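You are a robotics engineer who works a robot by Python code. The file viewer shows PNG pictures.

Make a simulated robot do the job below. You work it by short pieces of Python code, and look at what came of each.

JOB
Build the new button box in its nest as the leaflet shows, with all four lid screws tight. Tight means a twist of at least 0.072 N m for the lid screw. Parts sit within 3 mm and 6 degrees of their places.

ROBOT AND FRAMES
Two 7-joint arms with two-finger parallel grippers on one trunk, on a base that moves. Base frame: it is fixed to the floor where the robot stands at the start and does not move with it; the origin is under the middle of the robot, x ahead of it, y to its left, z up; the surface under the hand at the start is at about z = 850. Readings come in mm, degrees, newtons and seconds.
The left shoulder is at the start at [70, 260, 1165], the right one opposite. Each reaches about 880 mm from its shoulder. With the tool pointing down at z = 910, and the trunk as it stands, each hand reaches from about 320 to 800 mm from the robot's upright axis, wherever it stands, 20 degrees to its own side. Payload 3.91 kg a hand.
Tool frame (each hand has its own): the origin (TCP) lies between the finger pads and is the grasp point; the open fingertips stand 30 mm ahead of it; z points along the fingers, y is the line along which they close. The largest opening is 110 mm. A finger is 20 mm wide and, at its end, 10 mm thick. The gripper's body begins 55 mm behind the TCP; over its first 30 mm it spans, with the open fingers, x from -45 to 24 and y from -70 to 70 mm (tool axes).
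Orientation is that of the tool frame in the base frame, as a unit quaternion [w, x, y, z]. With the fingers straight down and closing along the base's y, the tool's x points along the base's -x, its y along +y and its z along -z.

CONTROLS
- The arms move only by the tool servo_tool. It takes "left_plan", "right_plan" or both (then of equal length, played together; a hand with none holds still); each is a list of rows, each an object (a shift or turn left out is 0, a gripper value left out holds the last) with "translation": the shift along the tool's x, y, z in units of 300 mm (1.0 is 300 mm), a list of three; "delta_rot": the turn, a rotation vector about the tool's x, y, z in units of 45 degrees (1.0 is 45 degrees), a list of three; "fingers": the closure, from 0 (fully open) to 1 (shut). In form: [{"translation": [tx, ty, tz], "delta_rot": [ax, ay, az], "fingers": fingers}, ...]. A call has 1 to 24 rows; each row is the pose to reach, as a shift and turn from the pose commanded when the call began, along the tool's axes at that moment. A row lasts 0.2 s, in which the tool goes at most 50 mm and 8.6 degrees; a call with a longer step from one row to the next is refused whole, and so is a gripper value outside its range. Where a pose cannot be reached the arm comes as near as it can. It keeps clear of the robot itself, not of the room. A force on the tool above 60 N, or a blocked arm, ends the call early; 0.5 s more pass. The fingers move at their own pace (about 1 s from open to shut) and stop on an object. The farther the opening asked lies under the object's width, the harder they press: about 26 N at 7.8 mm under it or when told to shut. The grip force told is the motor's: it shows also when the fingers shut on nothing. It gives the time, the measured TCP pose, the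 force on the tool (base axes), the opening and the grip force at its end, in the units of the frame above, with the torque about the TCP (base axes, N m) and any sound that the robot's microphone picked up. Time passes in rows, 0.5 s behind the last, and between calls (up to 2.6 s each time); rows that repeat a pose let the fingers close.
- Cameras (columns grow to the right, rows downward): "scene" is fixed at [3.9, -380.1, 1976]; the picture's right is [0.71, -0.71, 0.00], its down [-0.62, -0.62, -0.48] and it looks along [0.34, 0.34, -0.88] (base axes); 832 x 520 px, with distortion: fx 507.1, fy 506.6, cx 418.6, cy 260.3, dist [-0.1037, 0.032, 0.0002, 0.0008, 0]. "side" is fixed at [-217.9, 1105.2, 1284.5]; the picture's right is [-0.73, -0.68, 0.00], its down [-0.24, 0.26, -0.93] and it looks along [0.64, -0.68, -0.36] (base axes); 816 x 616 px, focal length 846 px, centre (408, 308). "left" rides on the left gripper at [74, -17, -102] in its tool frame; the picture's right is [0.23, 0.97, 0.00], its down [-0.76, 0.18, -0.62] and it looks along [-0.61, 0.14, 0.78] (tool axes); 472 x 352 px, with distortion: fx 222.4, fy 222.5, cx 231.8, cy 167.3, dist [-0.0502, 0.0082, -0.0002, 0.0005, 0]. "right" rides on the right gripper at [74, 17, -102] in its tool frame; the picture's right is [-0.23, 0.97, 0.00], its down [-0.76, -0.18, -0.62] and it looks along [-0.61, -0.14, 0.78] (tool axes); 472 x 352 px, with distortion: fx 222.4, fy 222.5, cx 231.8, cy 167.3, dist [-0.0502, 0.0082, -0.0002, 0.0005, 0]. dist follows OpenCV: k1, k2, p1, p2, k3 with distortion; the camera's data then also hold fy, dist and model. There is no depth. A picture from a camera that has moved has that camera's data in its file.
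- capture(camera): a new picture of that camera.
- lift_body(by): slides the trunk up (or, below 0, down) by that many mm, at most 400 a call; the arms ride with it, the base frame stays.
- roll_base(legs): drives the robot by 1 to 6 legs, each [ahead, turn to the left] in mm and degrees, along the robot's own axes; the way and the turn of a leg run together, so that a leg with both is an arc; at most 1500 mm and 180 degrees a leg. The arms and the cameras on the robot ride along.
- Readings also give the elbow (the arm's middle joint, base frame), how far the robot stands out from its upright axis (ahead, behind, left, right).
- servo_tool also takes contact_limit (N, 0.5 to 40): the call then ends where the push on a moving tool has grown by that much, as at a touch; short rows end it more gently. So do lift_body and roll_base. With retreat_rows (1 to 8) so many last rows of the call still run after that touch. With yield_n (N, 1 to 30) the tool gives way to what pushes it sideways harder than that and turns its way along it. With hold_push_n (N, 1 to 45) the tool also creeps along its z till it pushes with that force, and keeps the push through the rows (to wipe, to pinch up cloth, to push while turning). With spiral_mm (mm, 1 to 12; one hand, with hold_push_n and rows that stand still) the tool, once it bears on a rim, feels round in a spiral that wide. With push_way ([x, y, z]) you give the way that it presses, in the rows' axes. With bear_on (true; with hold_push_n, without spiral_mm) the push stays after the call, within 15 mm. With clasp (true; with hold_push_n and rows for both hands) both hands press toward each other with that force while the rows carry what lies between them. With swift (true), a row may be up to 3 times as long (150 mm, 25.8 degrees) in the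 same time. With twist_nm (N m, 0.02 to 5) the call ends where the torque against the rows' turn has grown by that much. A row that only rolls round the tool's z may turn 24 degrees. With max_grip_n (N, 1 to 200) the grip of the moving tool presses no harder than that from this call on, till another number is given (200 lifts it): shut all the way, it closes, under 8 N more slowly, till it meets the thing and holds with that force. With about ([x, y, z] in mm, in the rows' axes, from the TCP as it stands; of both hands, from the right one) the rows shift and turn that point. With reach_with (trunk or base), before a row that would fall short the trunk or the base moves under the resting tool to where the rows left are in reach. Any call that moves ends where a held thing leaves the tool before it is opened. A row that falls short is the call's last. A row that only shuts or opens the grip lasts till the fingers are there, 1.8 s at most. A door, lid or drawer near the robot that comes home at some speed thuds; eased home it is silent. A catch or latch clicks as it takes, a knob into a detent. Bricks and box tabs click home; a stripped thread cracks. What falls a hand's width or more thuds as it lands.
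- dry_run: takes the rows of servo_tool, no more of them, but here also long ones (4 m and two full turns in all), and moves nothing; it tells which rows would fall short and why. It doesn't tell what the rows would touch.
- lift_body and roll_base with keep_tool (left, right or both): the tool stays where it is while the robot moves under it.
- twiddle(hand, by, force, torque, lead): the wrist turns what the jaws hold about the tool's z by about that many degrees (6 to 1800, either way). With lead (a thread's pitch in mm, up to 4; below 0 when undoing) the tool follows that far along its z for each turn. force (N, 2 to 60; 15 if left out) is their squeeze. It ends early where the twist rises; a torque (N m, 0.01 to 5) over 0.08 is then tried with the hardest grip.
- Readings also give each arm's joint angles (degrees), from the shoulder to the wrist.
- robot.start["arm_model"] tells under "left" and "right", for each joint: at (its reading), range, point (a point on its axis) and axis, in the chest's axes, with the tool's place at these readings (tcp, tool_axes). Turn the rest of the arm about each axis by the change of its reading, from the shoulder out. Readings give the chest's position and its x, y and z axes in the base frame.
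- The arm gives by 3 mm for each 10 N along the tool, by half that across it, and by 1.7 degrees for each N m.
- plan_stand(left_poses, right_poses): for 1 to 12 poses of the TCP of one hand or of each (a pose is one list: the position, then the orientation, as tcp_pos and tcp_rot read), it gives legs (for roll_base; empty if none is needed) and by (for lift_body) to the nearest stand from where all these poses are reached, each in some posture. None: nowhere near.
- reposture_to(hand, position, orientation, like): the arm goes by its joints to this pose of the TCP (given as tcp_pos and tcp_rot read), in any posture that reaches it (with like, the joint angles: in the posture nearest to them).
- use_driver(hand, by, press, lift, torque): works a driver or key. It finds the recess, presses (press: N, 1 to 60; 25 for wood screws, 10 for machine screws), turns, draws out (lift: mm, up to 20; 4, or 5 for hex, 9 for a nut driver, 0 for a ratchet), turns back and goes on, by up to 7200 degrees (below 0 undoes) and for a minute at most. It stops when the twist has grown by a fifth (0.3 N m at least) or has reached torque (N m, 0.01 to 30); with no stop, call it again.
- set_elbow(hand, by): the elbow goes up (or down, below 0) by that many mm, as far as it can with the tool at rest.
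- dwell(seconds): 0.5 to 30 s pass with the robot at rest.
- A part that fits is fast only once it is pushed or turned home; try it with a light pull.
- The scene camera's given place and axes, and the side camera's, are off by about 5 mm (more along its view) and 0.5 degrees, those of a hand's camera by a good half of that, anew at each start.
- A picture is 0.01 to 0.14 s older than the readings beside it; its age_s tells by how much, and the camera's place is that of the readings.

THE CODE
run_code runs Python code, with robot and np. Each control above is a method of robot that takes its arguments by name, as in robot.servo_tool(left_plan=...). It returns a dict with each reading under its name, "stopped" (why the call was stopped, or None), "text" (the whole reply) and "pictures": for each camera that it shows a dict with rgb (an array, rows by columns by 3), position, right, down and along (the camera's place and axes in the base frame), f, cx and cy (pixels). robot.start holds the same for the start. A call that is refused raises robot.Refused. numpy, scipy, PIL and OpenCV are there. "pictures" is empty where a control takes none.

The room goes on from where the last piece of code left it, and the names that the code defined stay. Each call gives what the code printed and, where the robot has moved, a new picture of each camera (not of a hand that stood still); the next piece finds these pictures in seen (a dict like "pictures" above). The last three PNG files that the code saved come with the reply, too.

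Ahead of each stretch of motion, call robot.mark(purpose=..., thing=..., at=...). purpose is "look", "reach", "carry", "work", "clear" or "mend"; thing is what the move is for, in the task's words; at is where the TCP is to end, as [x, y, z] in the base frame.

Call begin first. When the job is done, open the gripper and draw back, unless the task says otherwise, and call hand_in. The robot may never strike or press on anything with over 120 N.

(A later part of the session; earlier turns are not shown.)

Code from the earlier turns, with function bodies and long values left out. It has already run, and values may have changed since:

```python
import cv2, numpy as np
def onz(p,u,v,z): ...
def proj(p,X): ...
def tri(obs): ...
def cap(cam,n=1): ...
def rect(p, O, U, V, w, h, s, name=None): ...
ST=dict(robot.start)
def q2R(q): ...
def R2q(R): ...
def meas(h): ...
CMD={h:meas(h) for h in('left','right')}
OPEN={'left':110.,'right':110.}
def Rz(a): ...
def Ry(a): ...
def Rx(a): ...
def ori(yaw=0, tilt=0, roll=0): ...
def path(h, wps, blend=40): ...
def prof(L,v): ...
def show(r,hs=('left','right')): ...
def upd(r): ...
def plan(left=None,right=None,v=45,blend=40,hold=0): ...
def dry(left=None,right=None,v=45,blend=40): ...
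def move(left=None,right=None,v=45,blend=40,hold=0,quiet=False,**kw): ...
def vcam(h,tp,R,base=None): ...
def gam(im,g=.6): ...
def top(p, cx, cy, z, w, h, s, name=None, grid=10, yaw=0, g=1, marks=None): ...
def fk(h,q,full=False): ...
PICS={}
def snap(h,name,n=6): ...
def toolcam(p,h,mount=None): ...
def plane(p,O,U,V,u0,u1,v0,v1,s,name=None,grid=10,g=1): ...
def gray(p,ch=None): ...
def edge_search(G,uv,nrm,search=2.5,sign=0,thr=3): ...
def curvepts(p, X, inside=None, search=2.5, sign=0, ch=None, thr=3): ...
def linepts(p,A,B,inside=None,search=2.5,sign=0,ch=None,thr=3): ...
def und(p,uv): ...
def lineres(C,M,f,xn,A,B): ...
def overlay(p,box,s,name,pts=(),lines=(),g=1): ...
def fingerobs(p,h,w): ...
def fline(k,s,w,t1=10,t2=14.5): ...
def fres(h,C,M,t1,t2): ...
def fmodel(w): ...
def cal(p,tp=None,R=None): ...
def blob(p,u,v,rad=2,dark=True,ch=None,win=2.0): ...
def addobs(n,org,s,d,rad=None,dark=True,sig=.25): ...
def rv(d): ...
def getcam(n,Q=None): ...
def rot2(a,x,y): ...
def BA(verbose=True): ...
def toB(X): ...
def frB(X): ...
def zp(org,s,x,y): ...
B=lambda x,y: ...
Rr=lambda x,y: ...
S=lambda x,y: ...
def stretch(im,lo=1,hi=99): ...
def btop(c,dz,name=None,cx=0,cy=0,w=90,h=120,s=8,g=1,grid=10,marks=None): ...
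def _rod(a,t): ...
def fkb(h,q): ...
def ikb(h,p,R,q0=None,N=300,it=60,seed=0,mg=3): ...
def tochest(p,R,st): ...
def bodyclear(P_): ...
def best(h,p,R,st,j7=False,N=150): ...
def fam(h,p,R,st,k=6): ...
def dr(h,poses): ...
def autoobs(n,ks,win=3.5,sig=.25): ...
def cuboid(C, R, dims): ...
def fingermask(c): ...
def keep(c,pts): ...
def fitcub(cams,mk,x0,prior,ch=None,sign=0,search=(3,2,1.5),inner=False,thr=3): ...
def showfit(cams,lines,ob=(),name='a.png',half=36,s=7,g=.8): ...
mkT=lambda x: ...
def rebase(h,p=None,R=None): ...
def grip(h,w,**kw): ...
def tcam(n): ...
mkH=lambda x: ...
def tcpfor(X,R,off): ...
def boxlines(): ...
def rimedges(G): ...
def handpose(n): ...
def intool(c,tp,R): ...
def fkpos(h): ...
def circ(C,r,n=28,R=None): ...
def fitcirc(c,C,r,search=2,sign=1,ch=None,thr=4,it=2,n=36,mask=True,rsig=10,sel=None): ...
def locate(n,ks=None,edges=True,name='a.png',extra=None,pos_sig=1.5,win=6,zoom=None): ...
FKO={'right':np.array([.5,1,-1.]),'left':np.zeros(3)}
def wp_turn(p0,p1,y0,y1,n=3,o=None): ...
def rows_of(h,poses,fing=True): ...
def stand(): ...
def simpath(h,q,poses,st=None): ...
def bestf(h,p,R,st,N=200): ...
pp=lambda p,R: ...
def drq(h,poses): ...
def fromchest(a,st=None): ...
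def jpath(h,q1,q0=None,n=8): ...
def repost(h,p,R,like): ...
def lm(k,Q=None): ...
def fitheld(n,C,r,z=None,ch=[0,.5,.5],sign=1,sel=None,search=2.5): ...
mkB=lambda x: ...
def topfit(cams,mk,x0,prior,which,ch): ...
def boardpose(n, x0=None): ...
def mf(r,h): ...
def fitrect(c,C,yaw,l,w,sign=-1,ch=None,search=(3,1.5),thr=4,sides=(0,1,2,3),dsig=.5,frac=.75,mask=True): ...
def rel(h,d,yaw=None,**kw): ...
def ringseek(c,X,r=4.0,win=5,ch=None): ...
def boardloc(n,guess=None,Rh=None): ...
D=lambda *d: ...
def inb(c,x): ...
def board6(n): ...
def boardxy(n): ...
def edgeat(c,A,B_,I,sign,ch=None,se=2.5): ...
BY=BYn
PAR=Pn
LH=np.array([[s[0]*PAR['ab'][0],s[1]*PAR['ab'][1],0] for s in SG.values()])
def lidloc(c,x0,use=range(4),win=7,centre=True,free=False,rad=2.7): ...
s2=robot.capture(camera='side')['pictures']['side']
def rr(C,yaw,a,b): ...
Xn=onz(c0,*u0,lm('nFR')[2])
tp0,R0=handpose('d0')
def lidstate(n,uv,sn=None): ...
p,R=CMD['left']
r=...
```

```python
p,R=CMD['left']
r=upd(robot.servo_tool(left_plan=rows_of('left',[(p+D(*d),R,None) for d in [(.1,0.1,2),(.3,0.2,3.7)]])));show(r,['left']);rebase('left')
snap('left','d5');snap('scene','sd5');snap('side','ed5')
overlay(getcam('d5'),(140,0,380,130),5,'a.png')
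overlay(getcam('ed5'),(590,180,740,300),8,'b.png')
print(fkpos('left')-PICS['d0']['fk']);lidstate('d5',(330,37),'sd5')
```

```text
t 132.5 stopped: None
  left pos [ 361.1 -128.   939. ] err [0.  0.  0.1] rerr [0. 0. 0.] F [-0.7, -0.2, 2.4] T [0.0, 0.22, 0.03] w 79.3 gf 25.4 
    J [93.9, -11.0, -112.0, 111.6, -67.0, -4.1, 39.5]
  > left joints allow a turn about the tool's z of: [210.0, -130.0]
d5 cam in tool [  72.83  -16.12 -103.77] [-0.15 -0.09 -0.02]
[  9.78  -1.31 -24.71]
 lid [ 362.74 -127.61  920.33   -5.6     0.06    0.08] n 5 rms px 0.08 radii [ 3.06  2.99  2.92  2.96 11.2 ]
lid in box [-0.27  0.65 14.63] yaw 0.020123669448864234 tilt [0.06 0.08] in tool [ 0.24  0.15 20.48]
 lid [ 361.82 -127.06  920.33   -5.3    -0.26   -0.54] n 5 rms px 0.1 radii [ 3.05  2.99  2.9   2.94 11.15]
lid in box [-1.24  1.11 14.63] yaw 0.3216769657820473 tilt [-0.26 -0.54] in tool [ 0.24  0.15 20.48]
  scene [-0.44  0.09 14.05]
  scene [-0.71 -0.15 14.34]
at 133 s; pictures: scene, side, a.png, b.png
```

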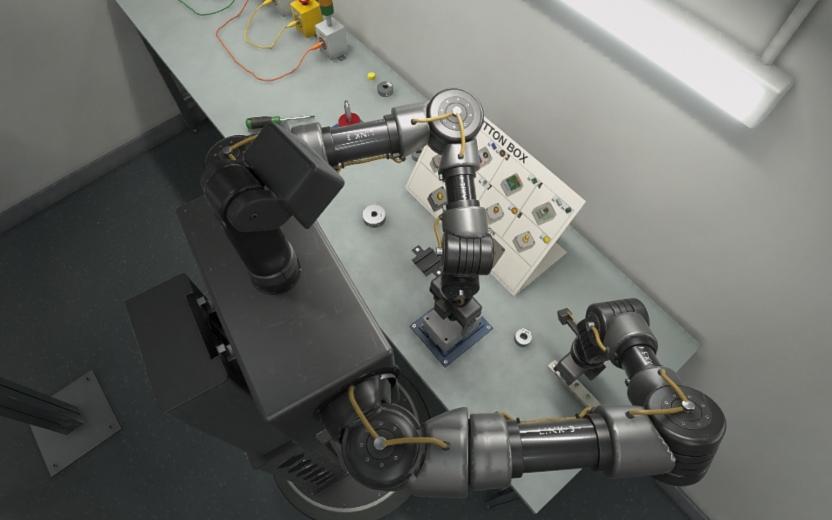

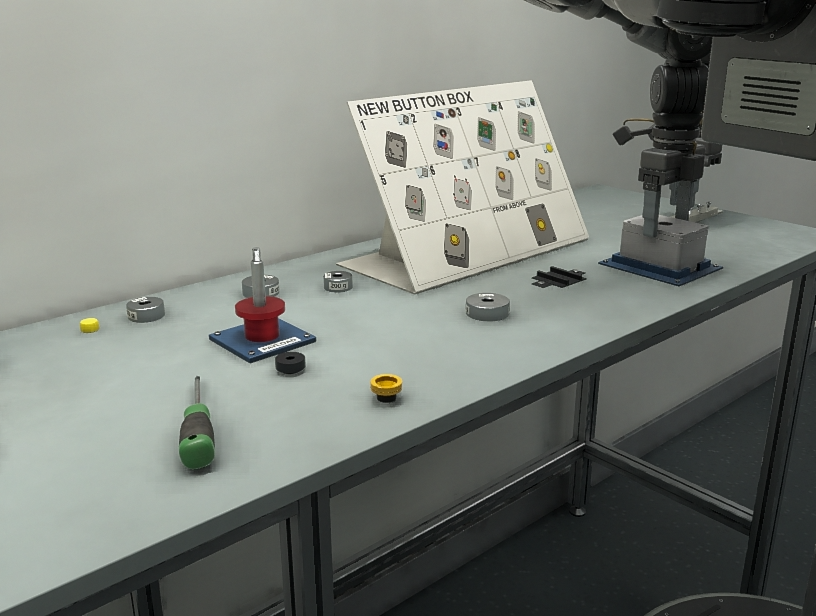

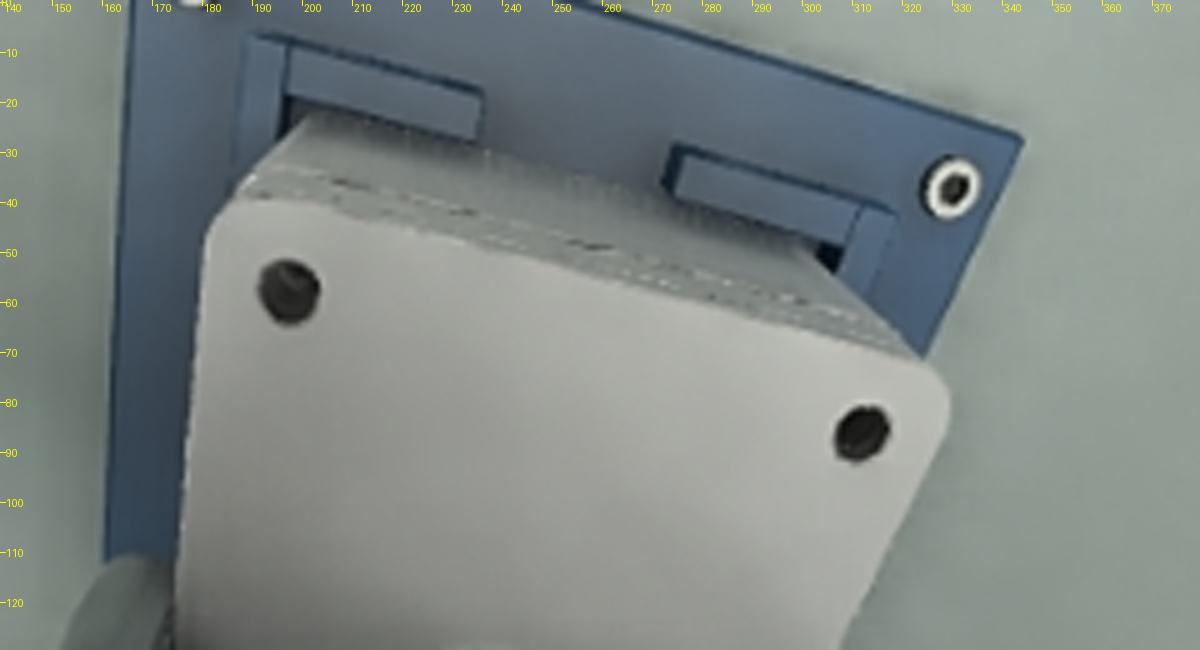

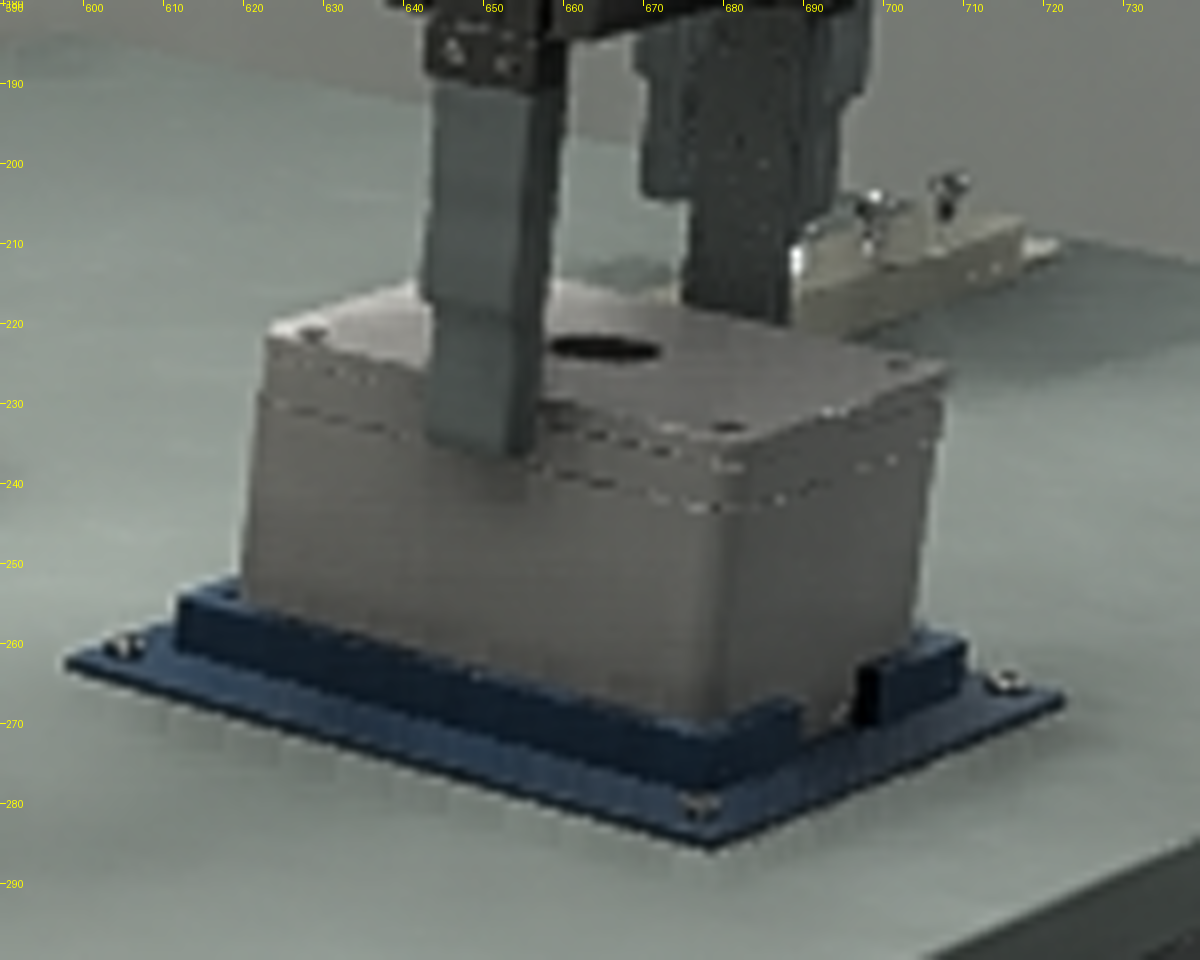

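```python
snap('right','k1',12)
c=getcam('k1');s=getcam('sd5');e=getcam('ed5')
overlay(c,(190,40,290,200),7,'a.png')
overlay(e,(360,360,420,410),16,'b.png')
print(meas('right'),CMD['right'][0],fkpos('right'),FKO)
r=robot.capture(camera='right');print(r['text']);print(r.keys())
T=np.array([robot.capture(camera='right').get('right_torque',[0,0,0]) for i in range(8)]);print(T)
print(list(PICS.keys()))
```

```text
k1 cam in tool [  73.6    18.51 -103.76] [-0.05  0.01  0.13]
(array([ 457.5, -391.5,  914.6]), Rotation.from_matrix(array([[ 0.11,  0.99, -0.  ],
                            [ 0.99, -0.11,  0.  ],
                            [-0.  , -0.  , -1.  ]]))) [ 457.5 -389.5  914. ] [ 457.83 -390.94  914.61] {'right': array([ 0. , -1.5,  0. ]), 'left': array([1.5, 0.3, 0.8])}
taken
dict_keys(['stopped', 'text', 'taken', 'pictures'])
[[0 0 0]
 [0 0 0]
 [0 0 0]
 [0 0 0]
 [0 0 0]
 [0 0 0]
 [0 0 0]
 [0 0 0]]
['b1', 'l1', 'sc1', 'sd1', 'R0', 'L0', 'b2', 'l2', 'sd2', 'sc2', 'g1', 'g2', 'g3', 'sd3', 'g4', 'g5', 'g6', 'g7', 'g8', 'g9', 'sc3', 'scB', 'bd0', 'sc4', 'c0', 'c1', 'sd4', 'c2', 'c3', 'c4', 'c5', 'c6', 'c7', 'bd1', 'ld0', 'bd2', 'bd3', 'bd4', 'bd5', 'bd6', 'bd7', 'bd8', 'bd9', 'bd10', 'w0', 'w1', 'w2', 'w3', 'w4', 'w5', 's0', 's1', 's2', 's3', 's4', 's5', 'm0', 'm1', 'm2', 'm3', 'm4', 'm5', 'm6', 'm7', 'ld1', 'k0', 'd0', 'sd0', 'ed0', 'd1', 'ed1', 'd2', 'ed2', 'd3', 'ed3', 'd4', 'ed4', 'd5', 'sd5', 'ed5', 'k1']
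at 133 s; pictures: a.png, b.png
```

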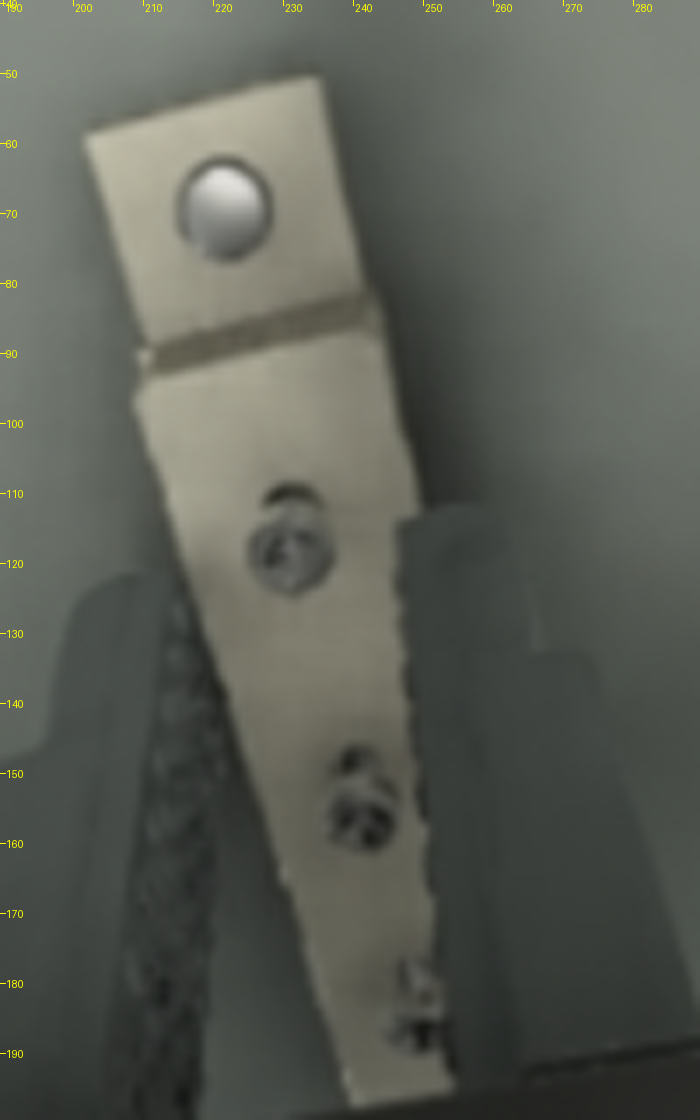

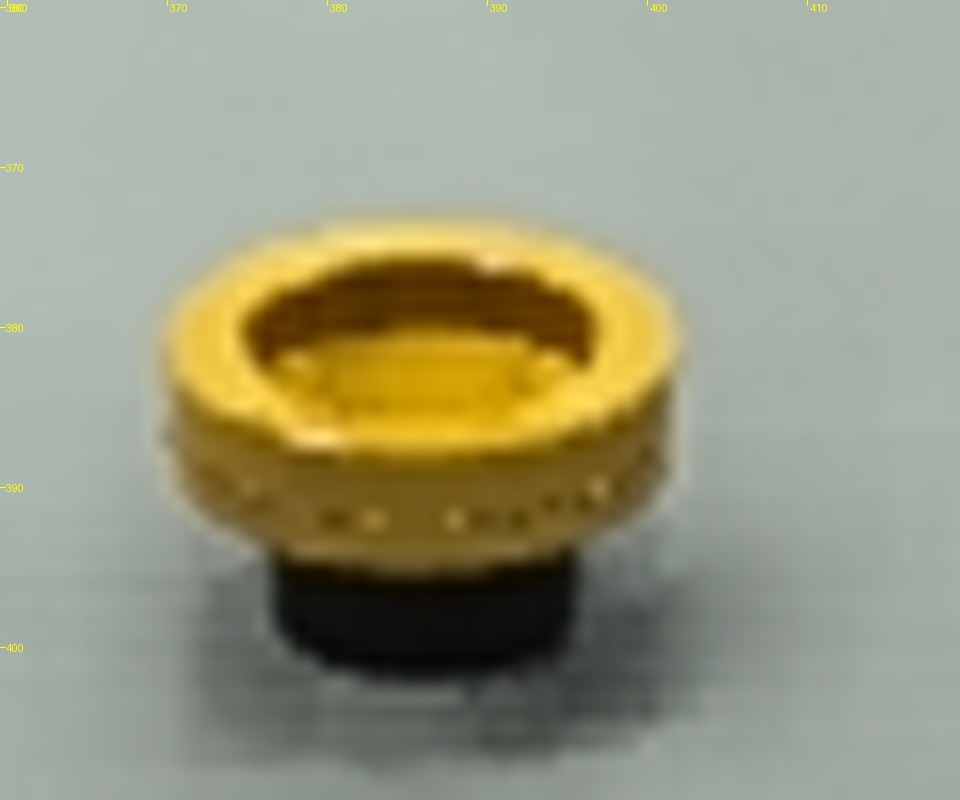

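```python
print(tri([(c,249.5,186.5),(e,699,205.6)]))
for z in (868,870,872,874):
    print(z,[onz(c,*uv,z)[:2].round(2).tolist() for uv in [(231.2,118.5),(241.3,156.5),(249.5,186.5)]])
for z in (858,860,862,864):
    print('holes',z,[onz(c,*uv,z)[:2].round(2).tolist() for uv in [(231.3,112.5),(240.5,149),(248.5,178.5)]])
e0=getcam('sc2') if PICS['sc2']['rgb'].shape[1]==816 else None
print([(k,PICS[k]['rgb'].shape[1]) for k in PICS if 'hand' not in PICS[k]])
PICS['estart']=dict(robot.start['pictures']['side']);PICS['sstart']=dict(robot.start['pictures']['scene']);PICS['e_b']=dict(s2)
overlay(getcam('e_b'),(660,185,730,235),16,'a.png')
overlay(getcam('sc1'),(540,350,620,420),12,'b.png')
# collar
for z in (868,870,872,874): 
    A,B_=onz(e,369.8,381,z),onz(e,402,380,z);print(z,(A+B_)/2,np.linalg.norm(A-B_))
print(onz(e,386,401.8,849), np.linalg.norm(onz(e,376.5,397.5,849)-onz(e,395.6,397,849)),onz(e,386,397.4,849))
overlay(getcam('sc1'),(270,150,330,200),16,'c.png',lines=[np.vstack([circ([370,505,872],16),circ([370,505,872],16)[:1]])])
```

```text
(array([ 450.6 , -456.52,  871.72]), [0.57, 0.57])
868 [[456.26, -391.11], [452.67, -425.89], [449.32, -460.55]]
870 [[456.59, -390.18], [453.06, -424.5], [449.76, -458.68]]
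872 [[456.93, -389.26], [453.45, -423.1], [450.19, -456.82]]
874 [[457.27, -388.33], [453.83, -421.71], [450.62, -454.96]]
holes 858 [[456.3, -391.04], [452.52, -425.13], [449.25, -459.55]]
holes 860 [[456.62, -390.18], [452.89, -423.84], [449.65, -457.81]]
holes 862 [[456.94, -389.31], [453.25, -422.54], [450.06, -456.08]]
holes 864 [[457.26, -388.45], [453.62, -421.25], [450.47, -454.35]]
[('sc1', 832), ('sd1', 832), ('sd2', 832), ('sc2', 832), ('sd3', 832), ('sc3', 832), ('scB', 832), ('sc4', 832), ('sd4', 832), ('sd0', 832), ('ed0', 816), ('ed1', 816), ('ed2', 816), ('ed3', 816), ('ed4', 816), ('sd5', 832), ('ed5', 816)]
868 [371.75 501.72 868.  ] 35.57292776692596
870 [368.91 504.65 870.  ] 35.400429262274656
872 [366.06 507.58 872.  ] 35.22793075762336
874 [363.21 510.5  874.  ] 35.05543225297198
[362.05 511.97 849.  ] 21.176885937780156 [369.32 504.41 849.  ]
at 133 s; pictures: a.png, b.png, c.png
```

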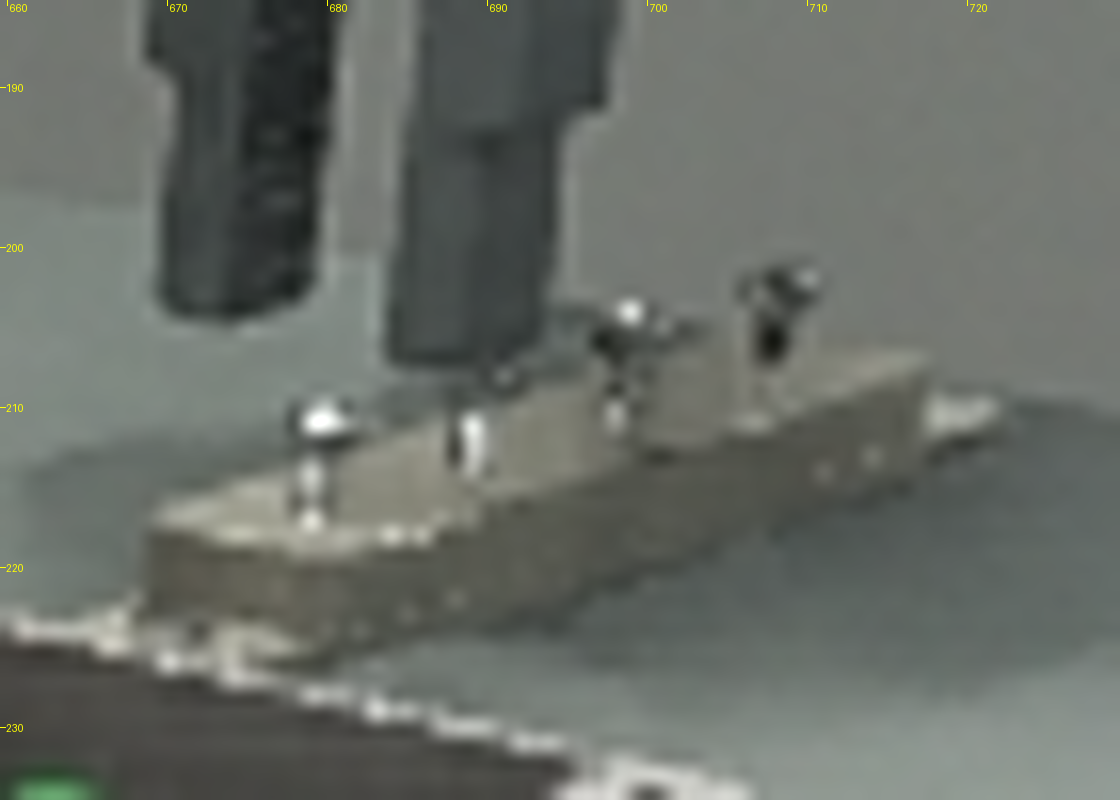

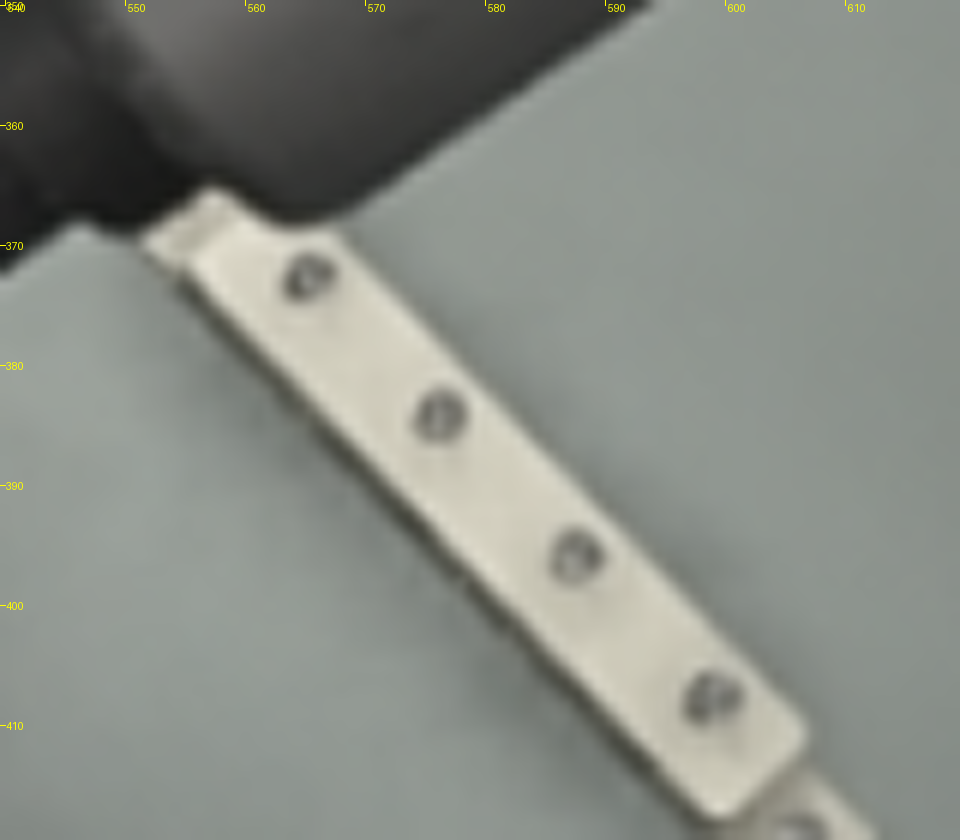

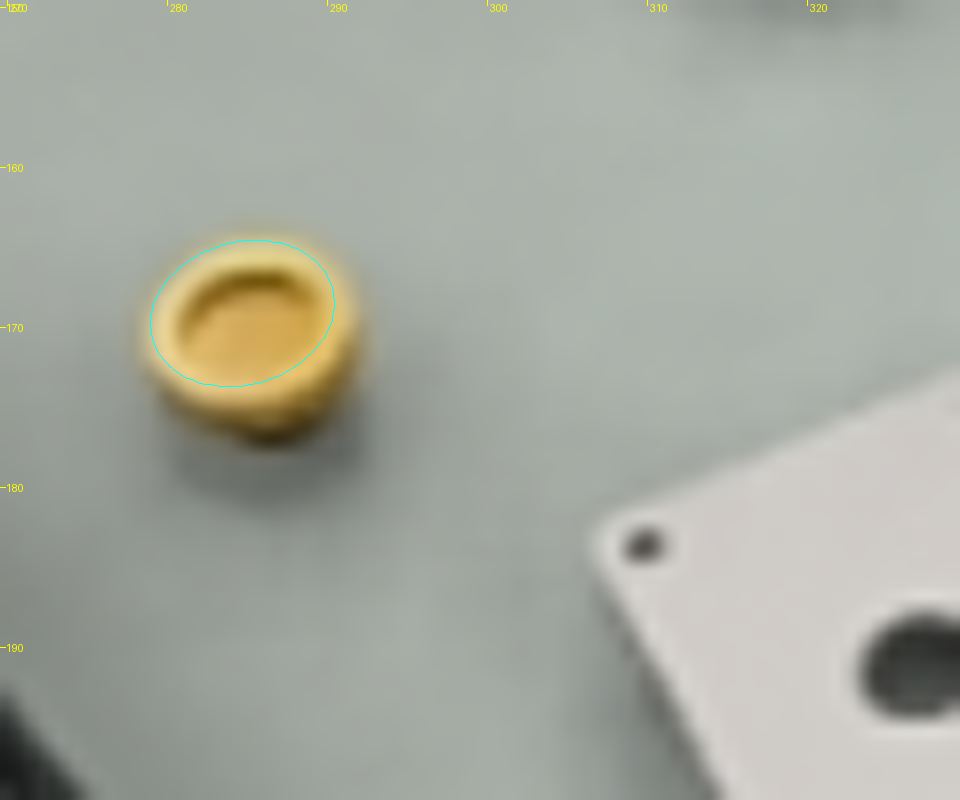

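```python
p,R=CMD['left']
COL=np.array([369,504.5,870.])
WL=[(p+[0,0,36],R,93),([465,110,968],ori(-150),70),([440,330,950],ori(-112),56),([COL[0],COL[1],935],ori(-86),56)]
dry(left=WL)
PP,_=plan(left=WL);simpath('left',ST['left_joint angles'],[(p,R) for p,R,o in PP['left']])
print([ (q[0]-p).round(1) for q in PP['left'][:5]])
```

```text
18 rows: every row is in reach
   [ 361. -128.  956.] [  96.  -11. -110.  113.  -68.   -2.   40.] clear [14.]
   [ 367. -114.  975.] [  98.   -8. -109.  116.  -68.   -1.   43.] clear [18.]
   [385. -74. 973.] [  98.   -2. -110.  122.  -68.   -3.   48.] clear [29.]
   [402. -35. 972.] [  98.    5. -111.  126.  -68.   -5.   51.] clear [40.]
   [419.   5. 971.] [  98.   12. -113.  130.  -68.   -7.   53.] clear [51.]
   [436.  44. 970.] [  98.   19. -115.  132.  -68.   -8.   54.] clear [63.]
   [453.  84. 969.] [  99.   27. -116.  133.  -68.   -9.   53.] clear [75.]
   [461. 125. 967.] [  99.   34. -118.  135.  -68.  -10.   54.] clear [86.]
   [459. 167. 963.] [ 100.   42. -120.  137.  -68.  -12.   55.] clear [96.]
   [454. 210. 960.] [ 100.   50. -122.  139.  -68.  -14.   56.] clear [107.]
   [449. 252. 956.] [ 101.   58. -124.  139.  -69.  -15.   55.] clear [118.]
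   [444. 295. 953.] [ 102.   68. -126.  138.  -70.  -15.   53.] clear [127.]
   [435. 337. 949.] [ 104.   77. -127.  137.  -71.  -14.   50.] clear [134.]
   [421. 377. 946.] [ 106.   86. -127.  135.  -74.  -14.   46.] clear [138.]
   [405. 417. 943.] [ 107.   96. -126.  133.  -77.  -14.   42.] clear [139.]
   [388. 457. 939.] [ 108.  104. -123.  129.  -81.  -13.   37.] clear [137.]
   [375. 489. 936.] [ 105.  109. -119.  125.  -81.  -12.   32.] clear [135.]
   [369. 504. 935.] [ 105.  111. -118.  123.  -81.  -12.   30.] clear [134.]
[array([ 0. ,  0. , 17.2]), array([ 6.3, 14.5, 35.5]), array([23.5, 53.9, 34.4]), array([40.8, 93.4, 33.3]), array([ 58. , 132.9,  32.1])]
at 133 s; pictures: scene, side
```

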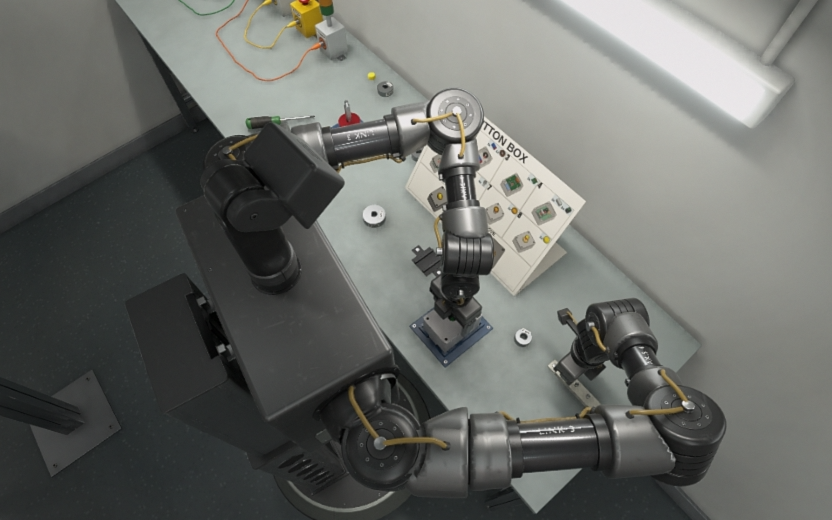

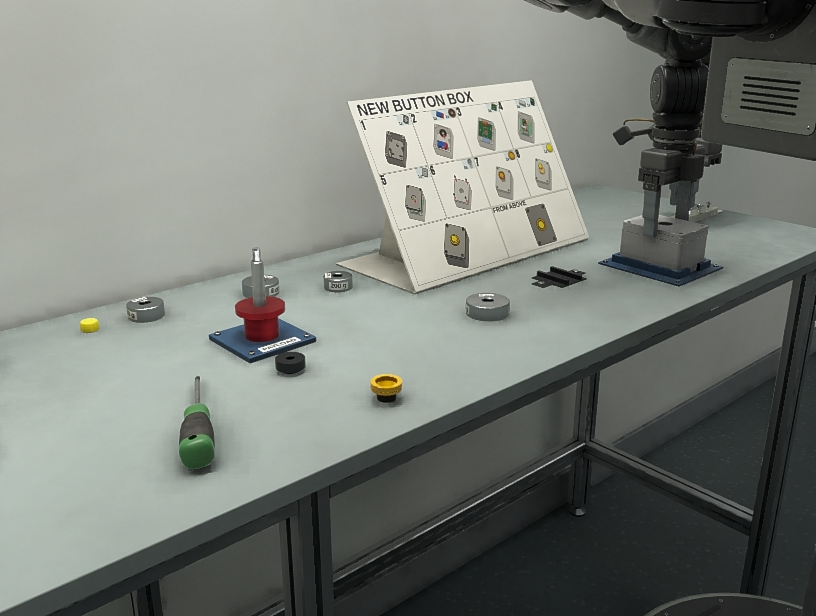

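```python
robot.mark(purpose='clear',thing='lid',at=[COL[0],COL[1],935])
p,R=CMD['left']
q=p+D(.45,.1,.6)
r=upd(robot.servo_tool(left_plan=rows_of('left',[(q,R,0),(q,R,93)])));CMD['left']=(q,R);OPEN['left']=93;show(r,['left'])
snap('left','d6')
if r['left_gripper_width']>88:
    r=move(left=WL,v=45)
snap('left','o0');snap('scene','sd6',10);snap('side','ed6',10);snap('right','k2')
overlay(getcam('d6'),(140,0,380,130),5,'a.png')
overlay(getcam('ed6'),(590,180,740,300),8,'b.png')
overlay(getcam('sd6'),(400,280,500,380),10,'c.png')
```

```text
t 133.6 stopped: None
  left pos [ 363.2 -128.5  938.9] err [ 1.64 -0.56 -0.7 ] rerr [-0.03 -0.69  0.11] F [-1.3, -0.2, 1.1] T [0.01, 0.02, 0.01] w 93.3 gf 0.1 
    J [93.9, -11.3, -112.2, 111.5, -67.2, -4.6, 39.8]
  > left joints allow a turn about the tool's z of: [210.0, -130.0]
d6 cam in tool [  72.07  -18.25 -102.67] [-0.07 -0.1  -0.05]
t 137.6 stopped: None
  left pos [372.3 506.3 933.5] err [ 3.3  1.8 -1.5] rerr [-0.31 -0.5  -0.19] F [-0.2, 0.8, 0.7] T [-0.02, 0.03, 0.03] w 55.5 gf 0.1 
    J [84.6, 108.7, -107.8, 122.9, -68.9, -10.6, 29.9]
  > left joints allow a turn about the tool's z of: [200.0, -140.0]
o0 cam in tool [  73.73  -18.25 -102.49] [-0.09 -0.13  0.06]
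k2 cam in tool [  73.6    18.51 -103.66] [-0.04 -0.01  0.13]
at 138 s; pictures: scene, left, side, a.png, b.png, c.png
```

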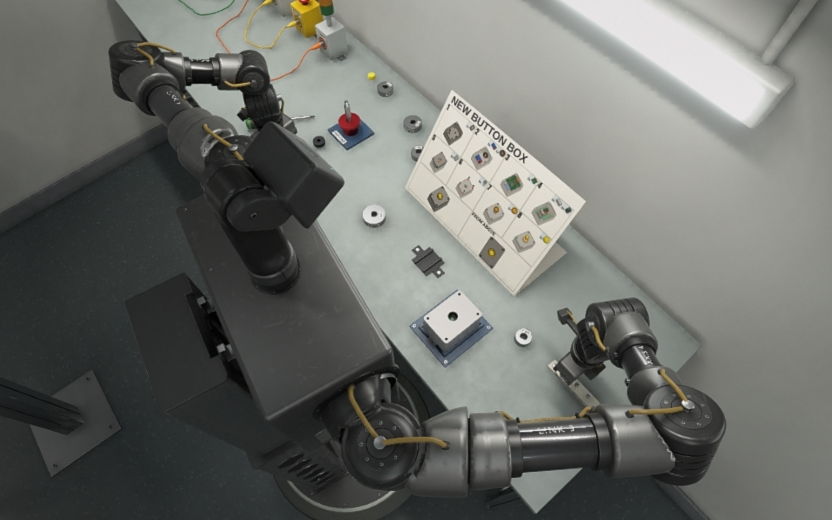

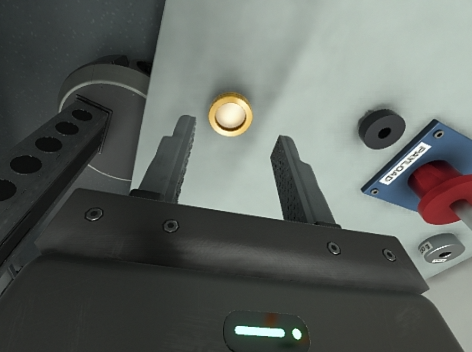

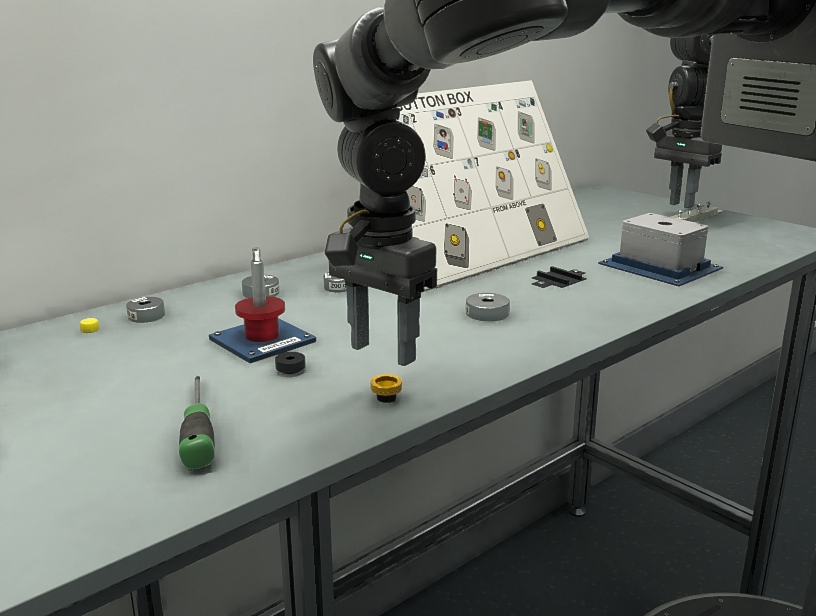

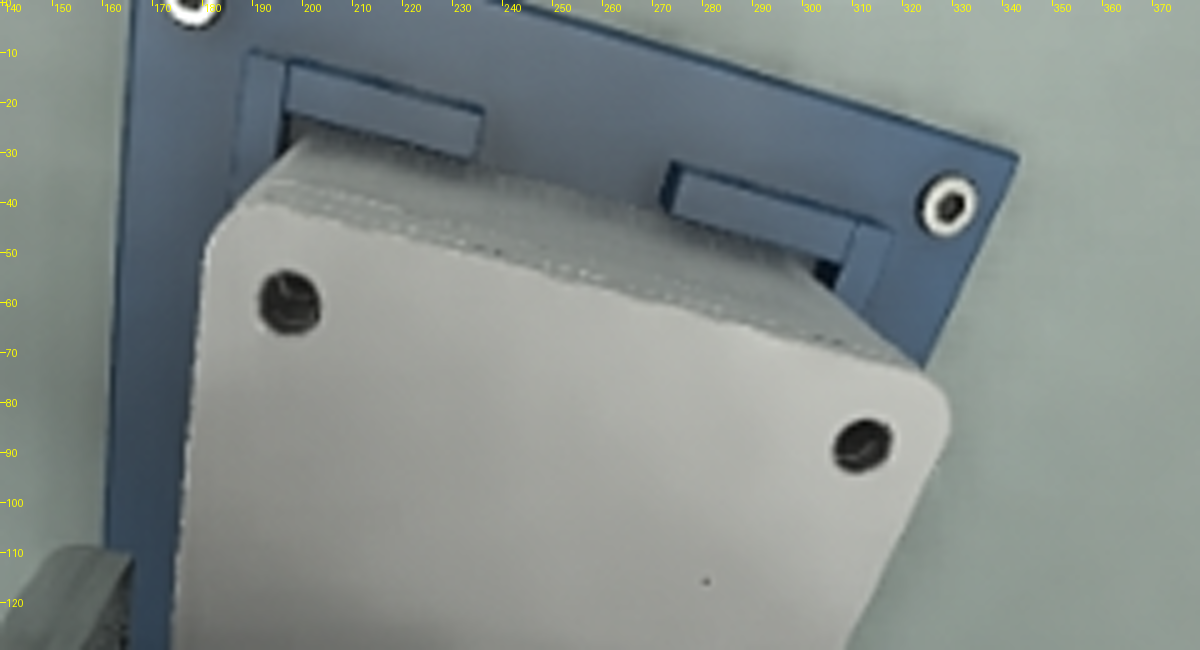

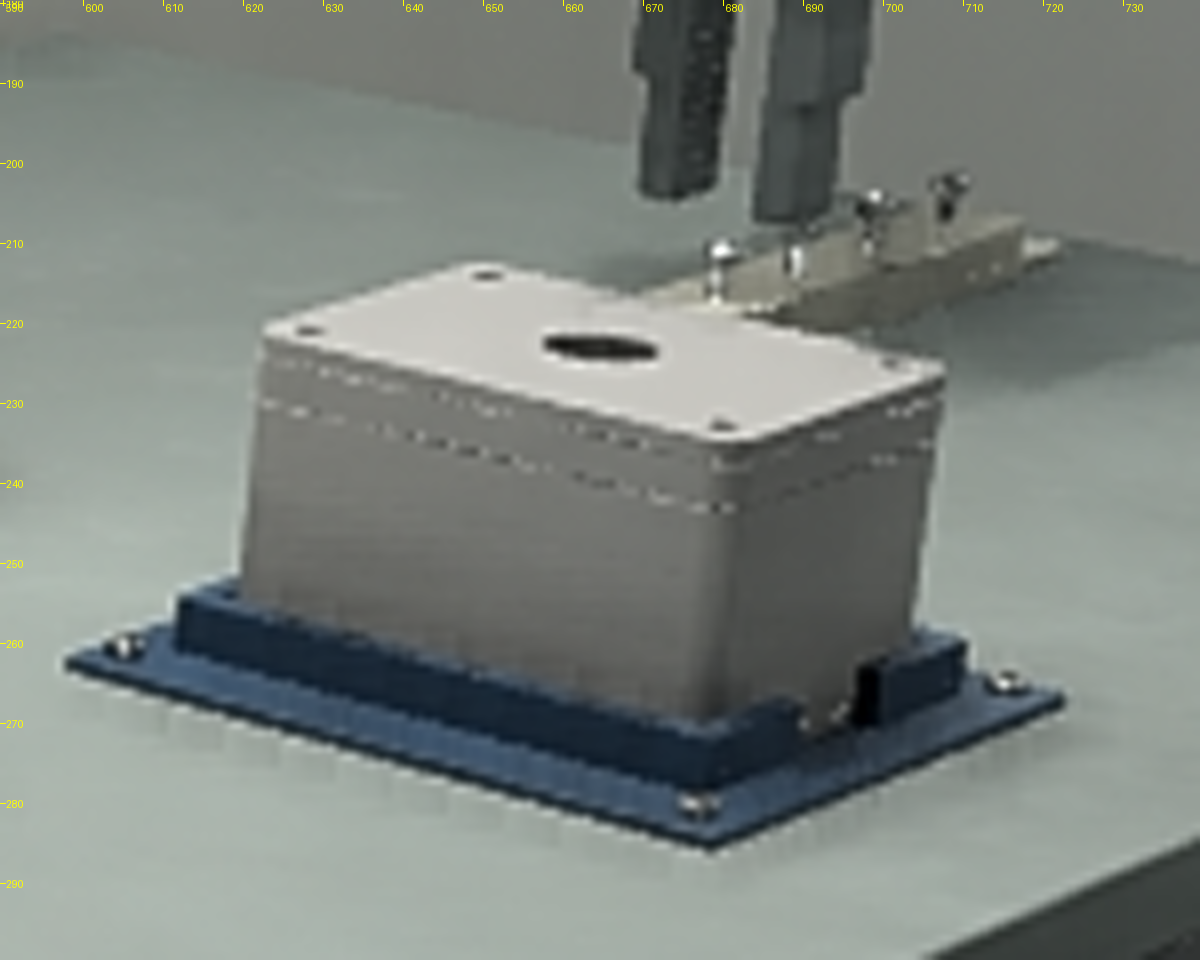

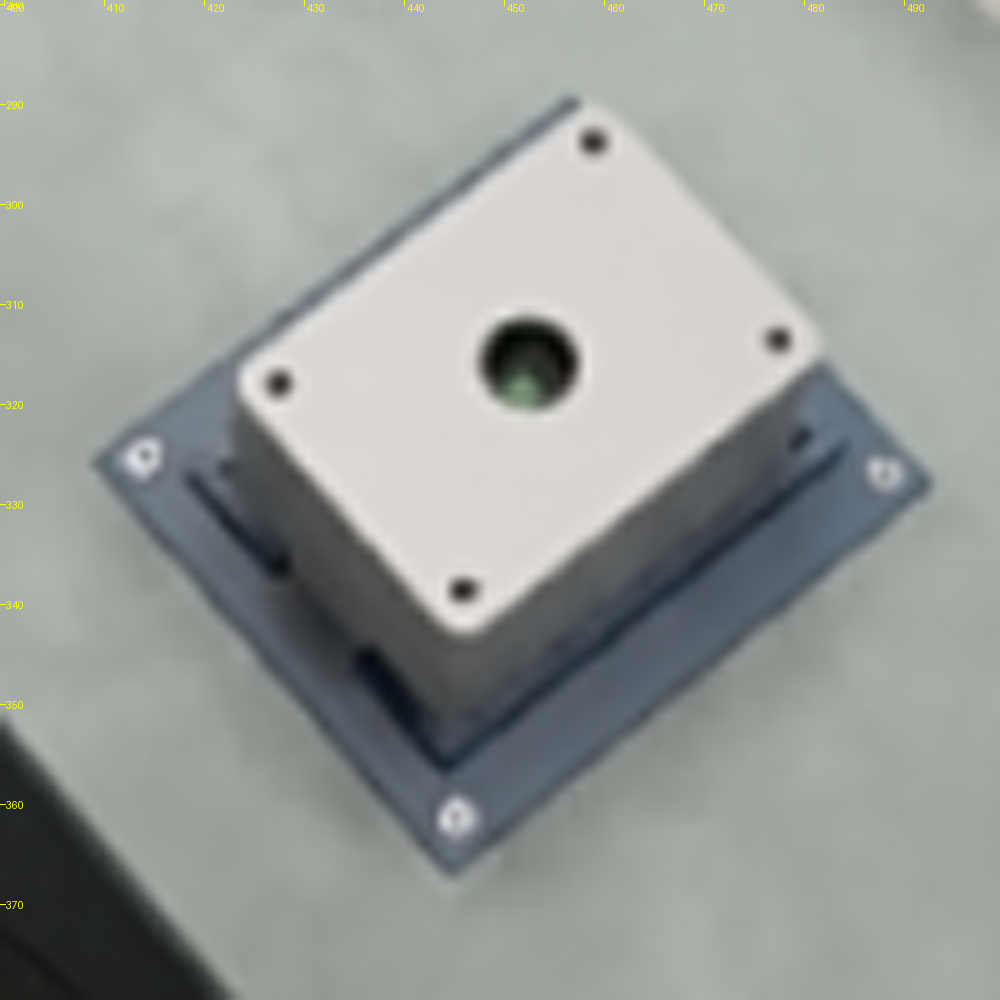

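```python
s=getcam('sd6')
hs=np.array([toB(onz(s,*blob(s,*proj(s,frB(h+[0,0,14]))[0],1.2),frB([0,0,14])[2]))-h for h in LH]);print(hs)
ct=tcam('k2');X=onz(ct,231.2,118.5,42.8);print(X)
robot.mark(purpose='reach',thing='lid screw',at=[457,-389.4,899])
p,R=CMD['right']
r=move(right=[(p+R.apply([X[0]*.85,X[1]*.85,15.8]),R)],v=12)
snap('right','k3',10);snap('side','ek3')
ct=tcam('k3')
overlay(ct,(200,90,280,190),10,'a.png',lines=[np.vstack([circ([0,0,27],4),circ([0,0,27],4)[:1]]),np.vstack([circ([0,0,37.7],2.7),circ([0,0,37.7],2.7)[:1]])])
overlay(getcam('ek3'),(660,185,730,235),16,'b.png')
print(fkpos('right'))
```

```text
[[ 0.66 -0.3  14.  ]
 [ 0.29 -0.61 14.  ]
 [ 0.38  0.21 14.  ]
 [ 0.18  0.01 14.  ]]
[ 2.08 -0.71 42.8 ]
t 138.4 stopped: None
  right pos [ 458.4 -388.9  899.5] err [ 1.32 -1.22  1.3 ] rerr [ 0.01  0.16 -0.32] F [0.1, 0.6, 0.0] T [0.04, 0.01, 0.0] w 19.6 gf 0.0 
    J [93.0, 32.4, -122.2, 101.6, -59.6, -3.3, -120.4]
  > right joints allow a turn about the tool's z of: [300.0, -60.0]
k3 cam in tool [  73.5    17.62 -103.56] [-0.01  0.01 -0.  ]
[ 458.21 -389.37  900.53]
at 138 s; pictures: scene, right, side, a.png, b.png
```

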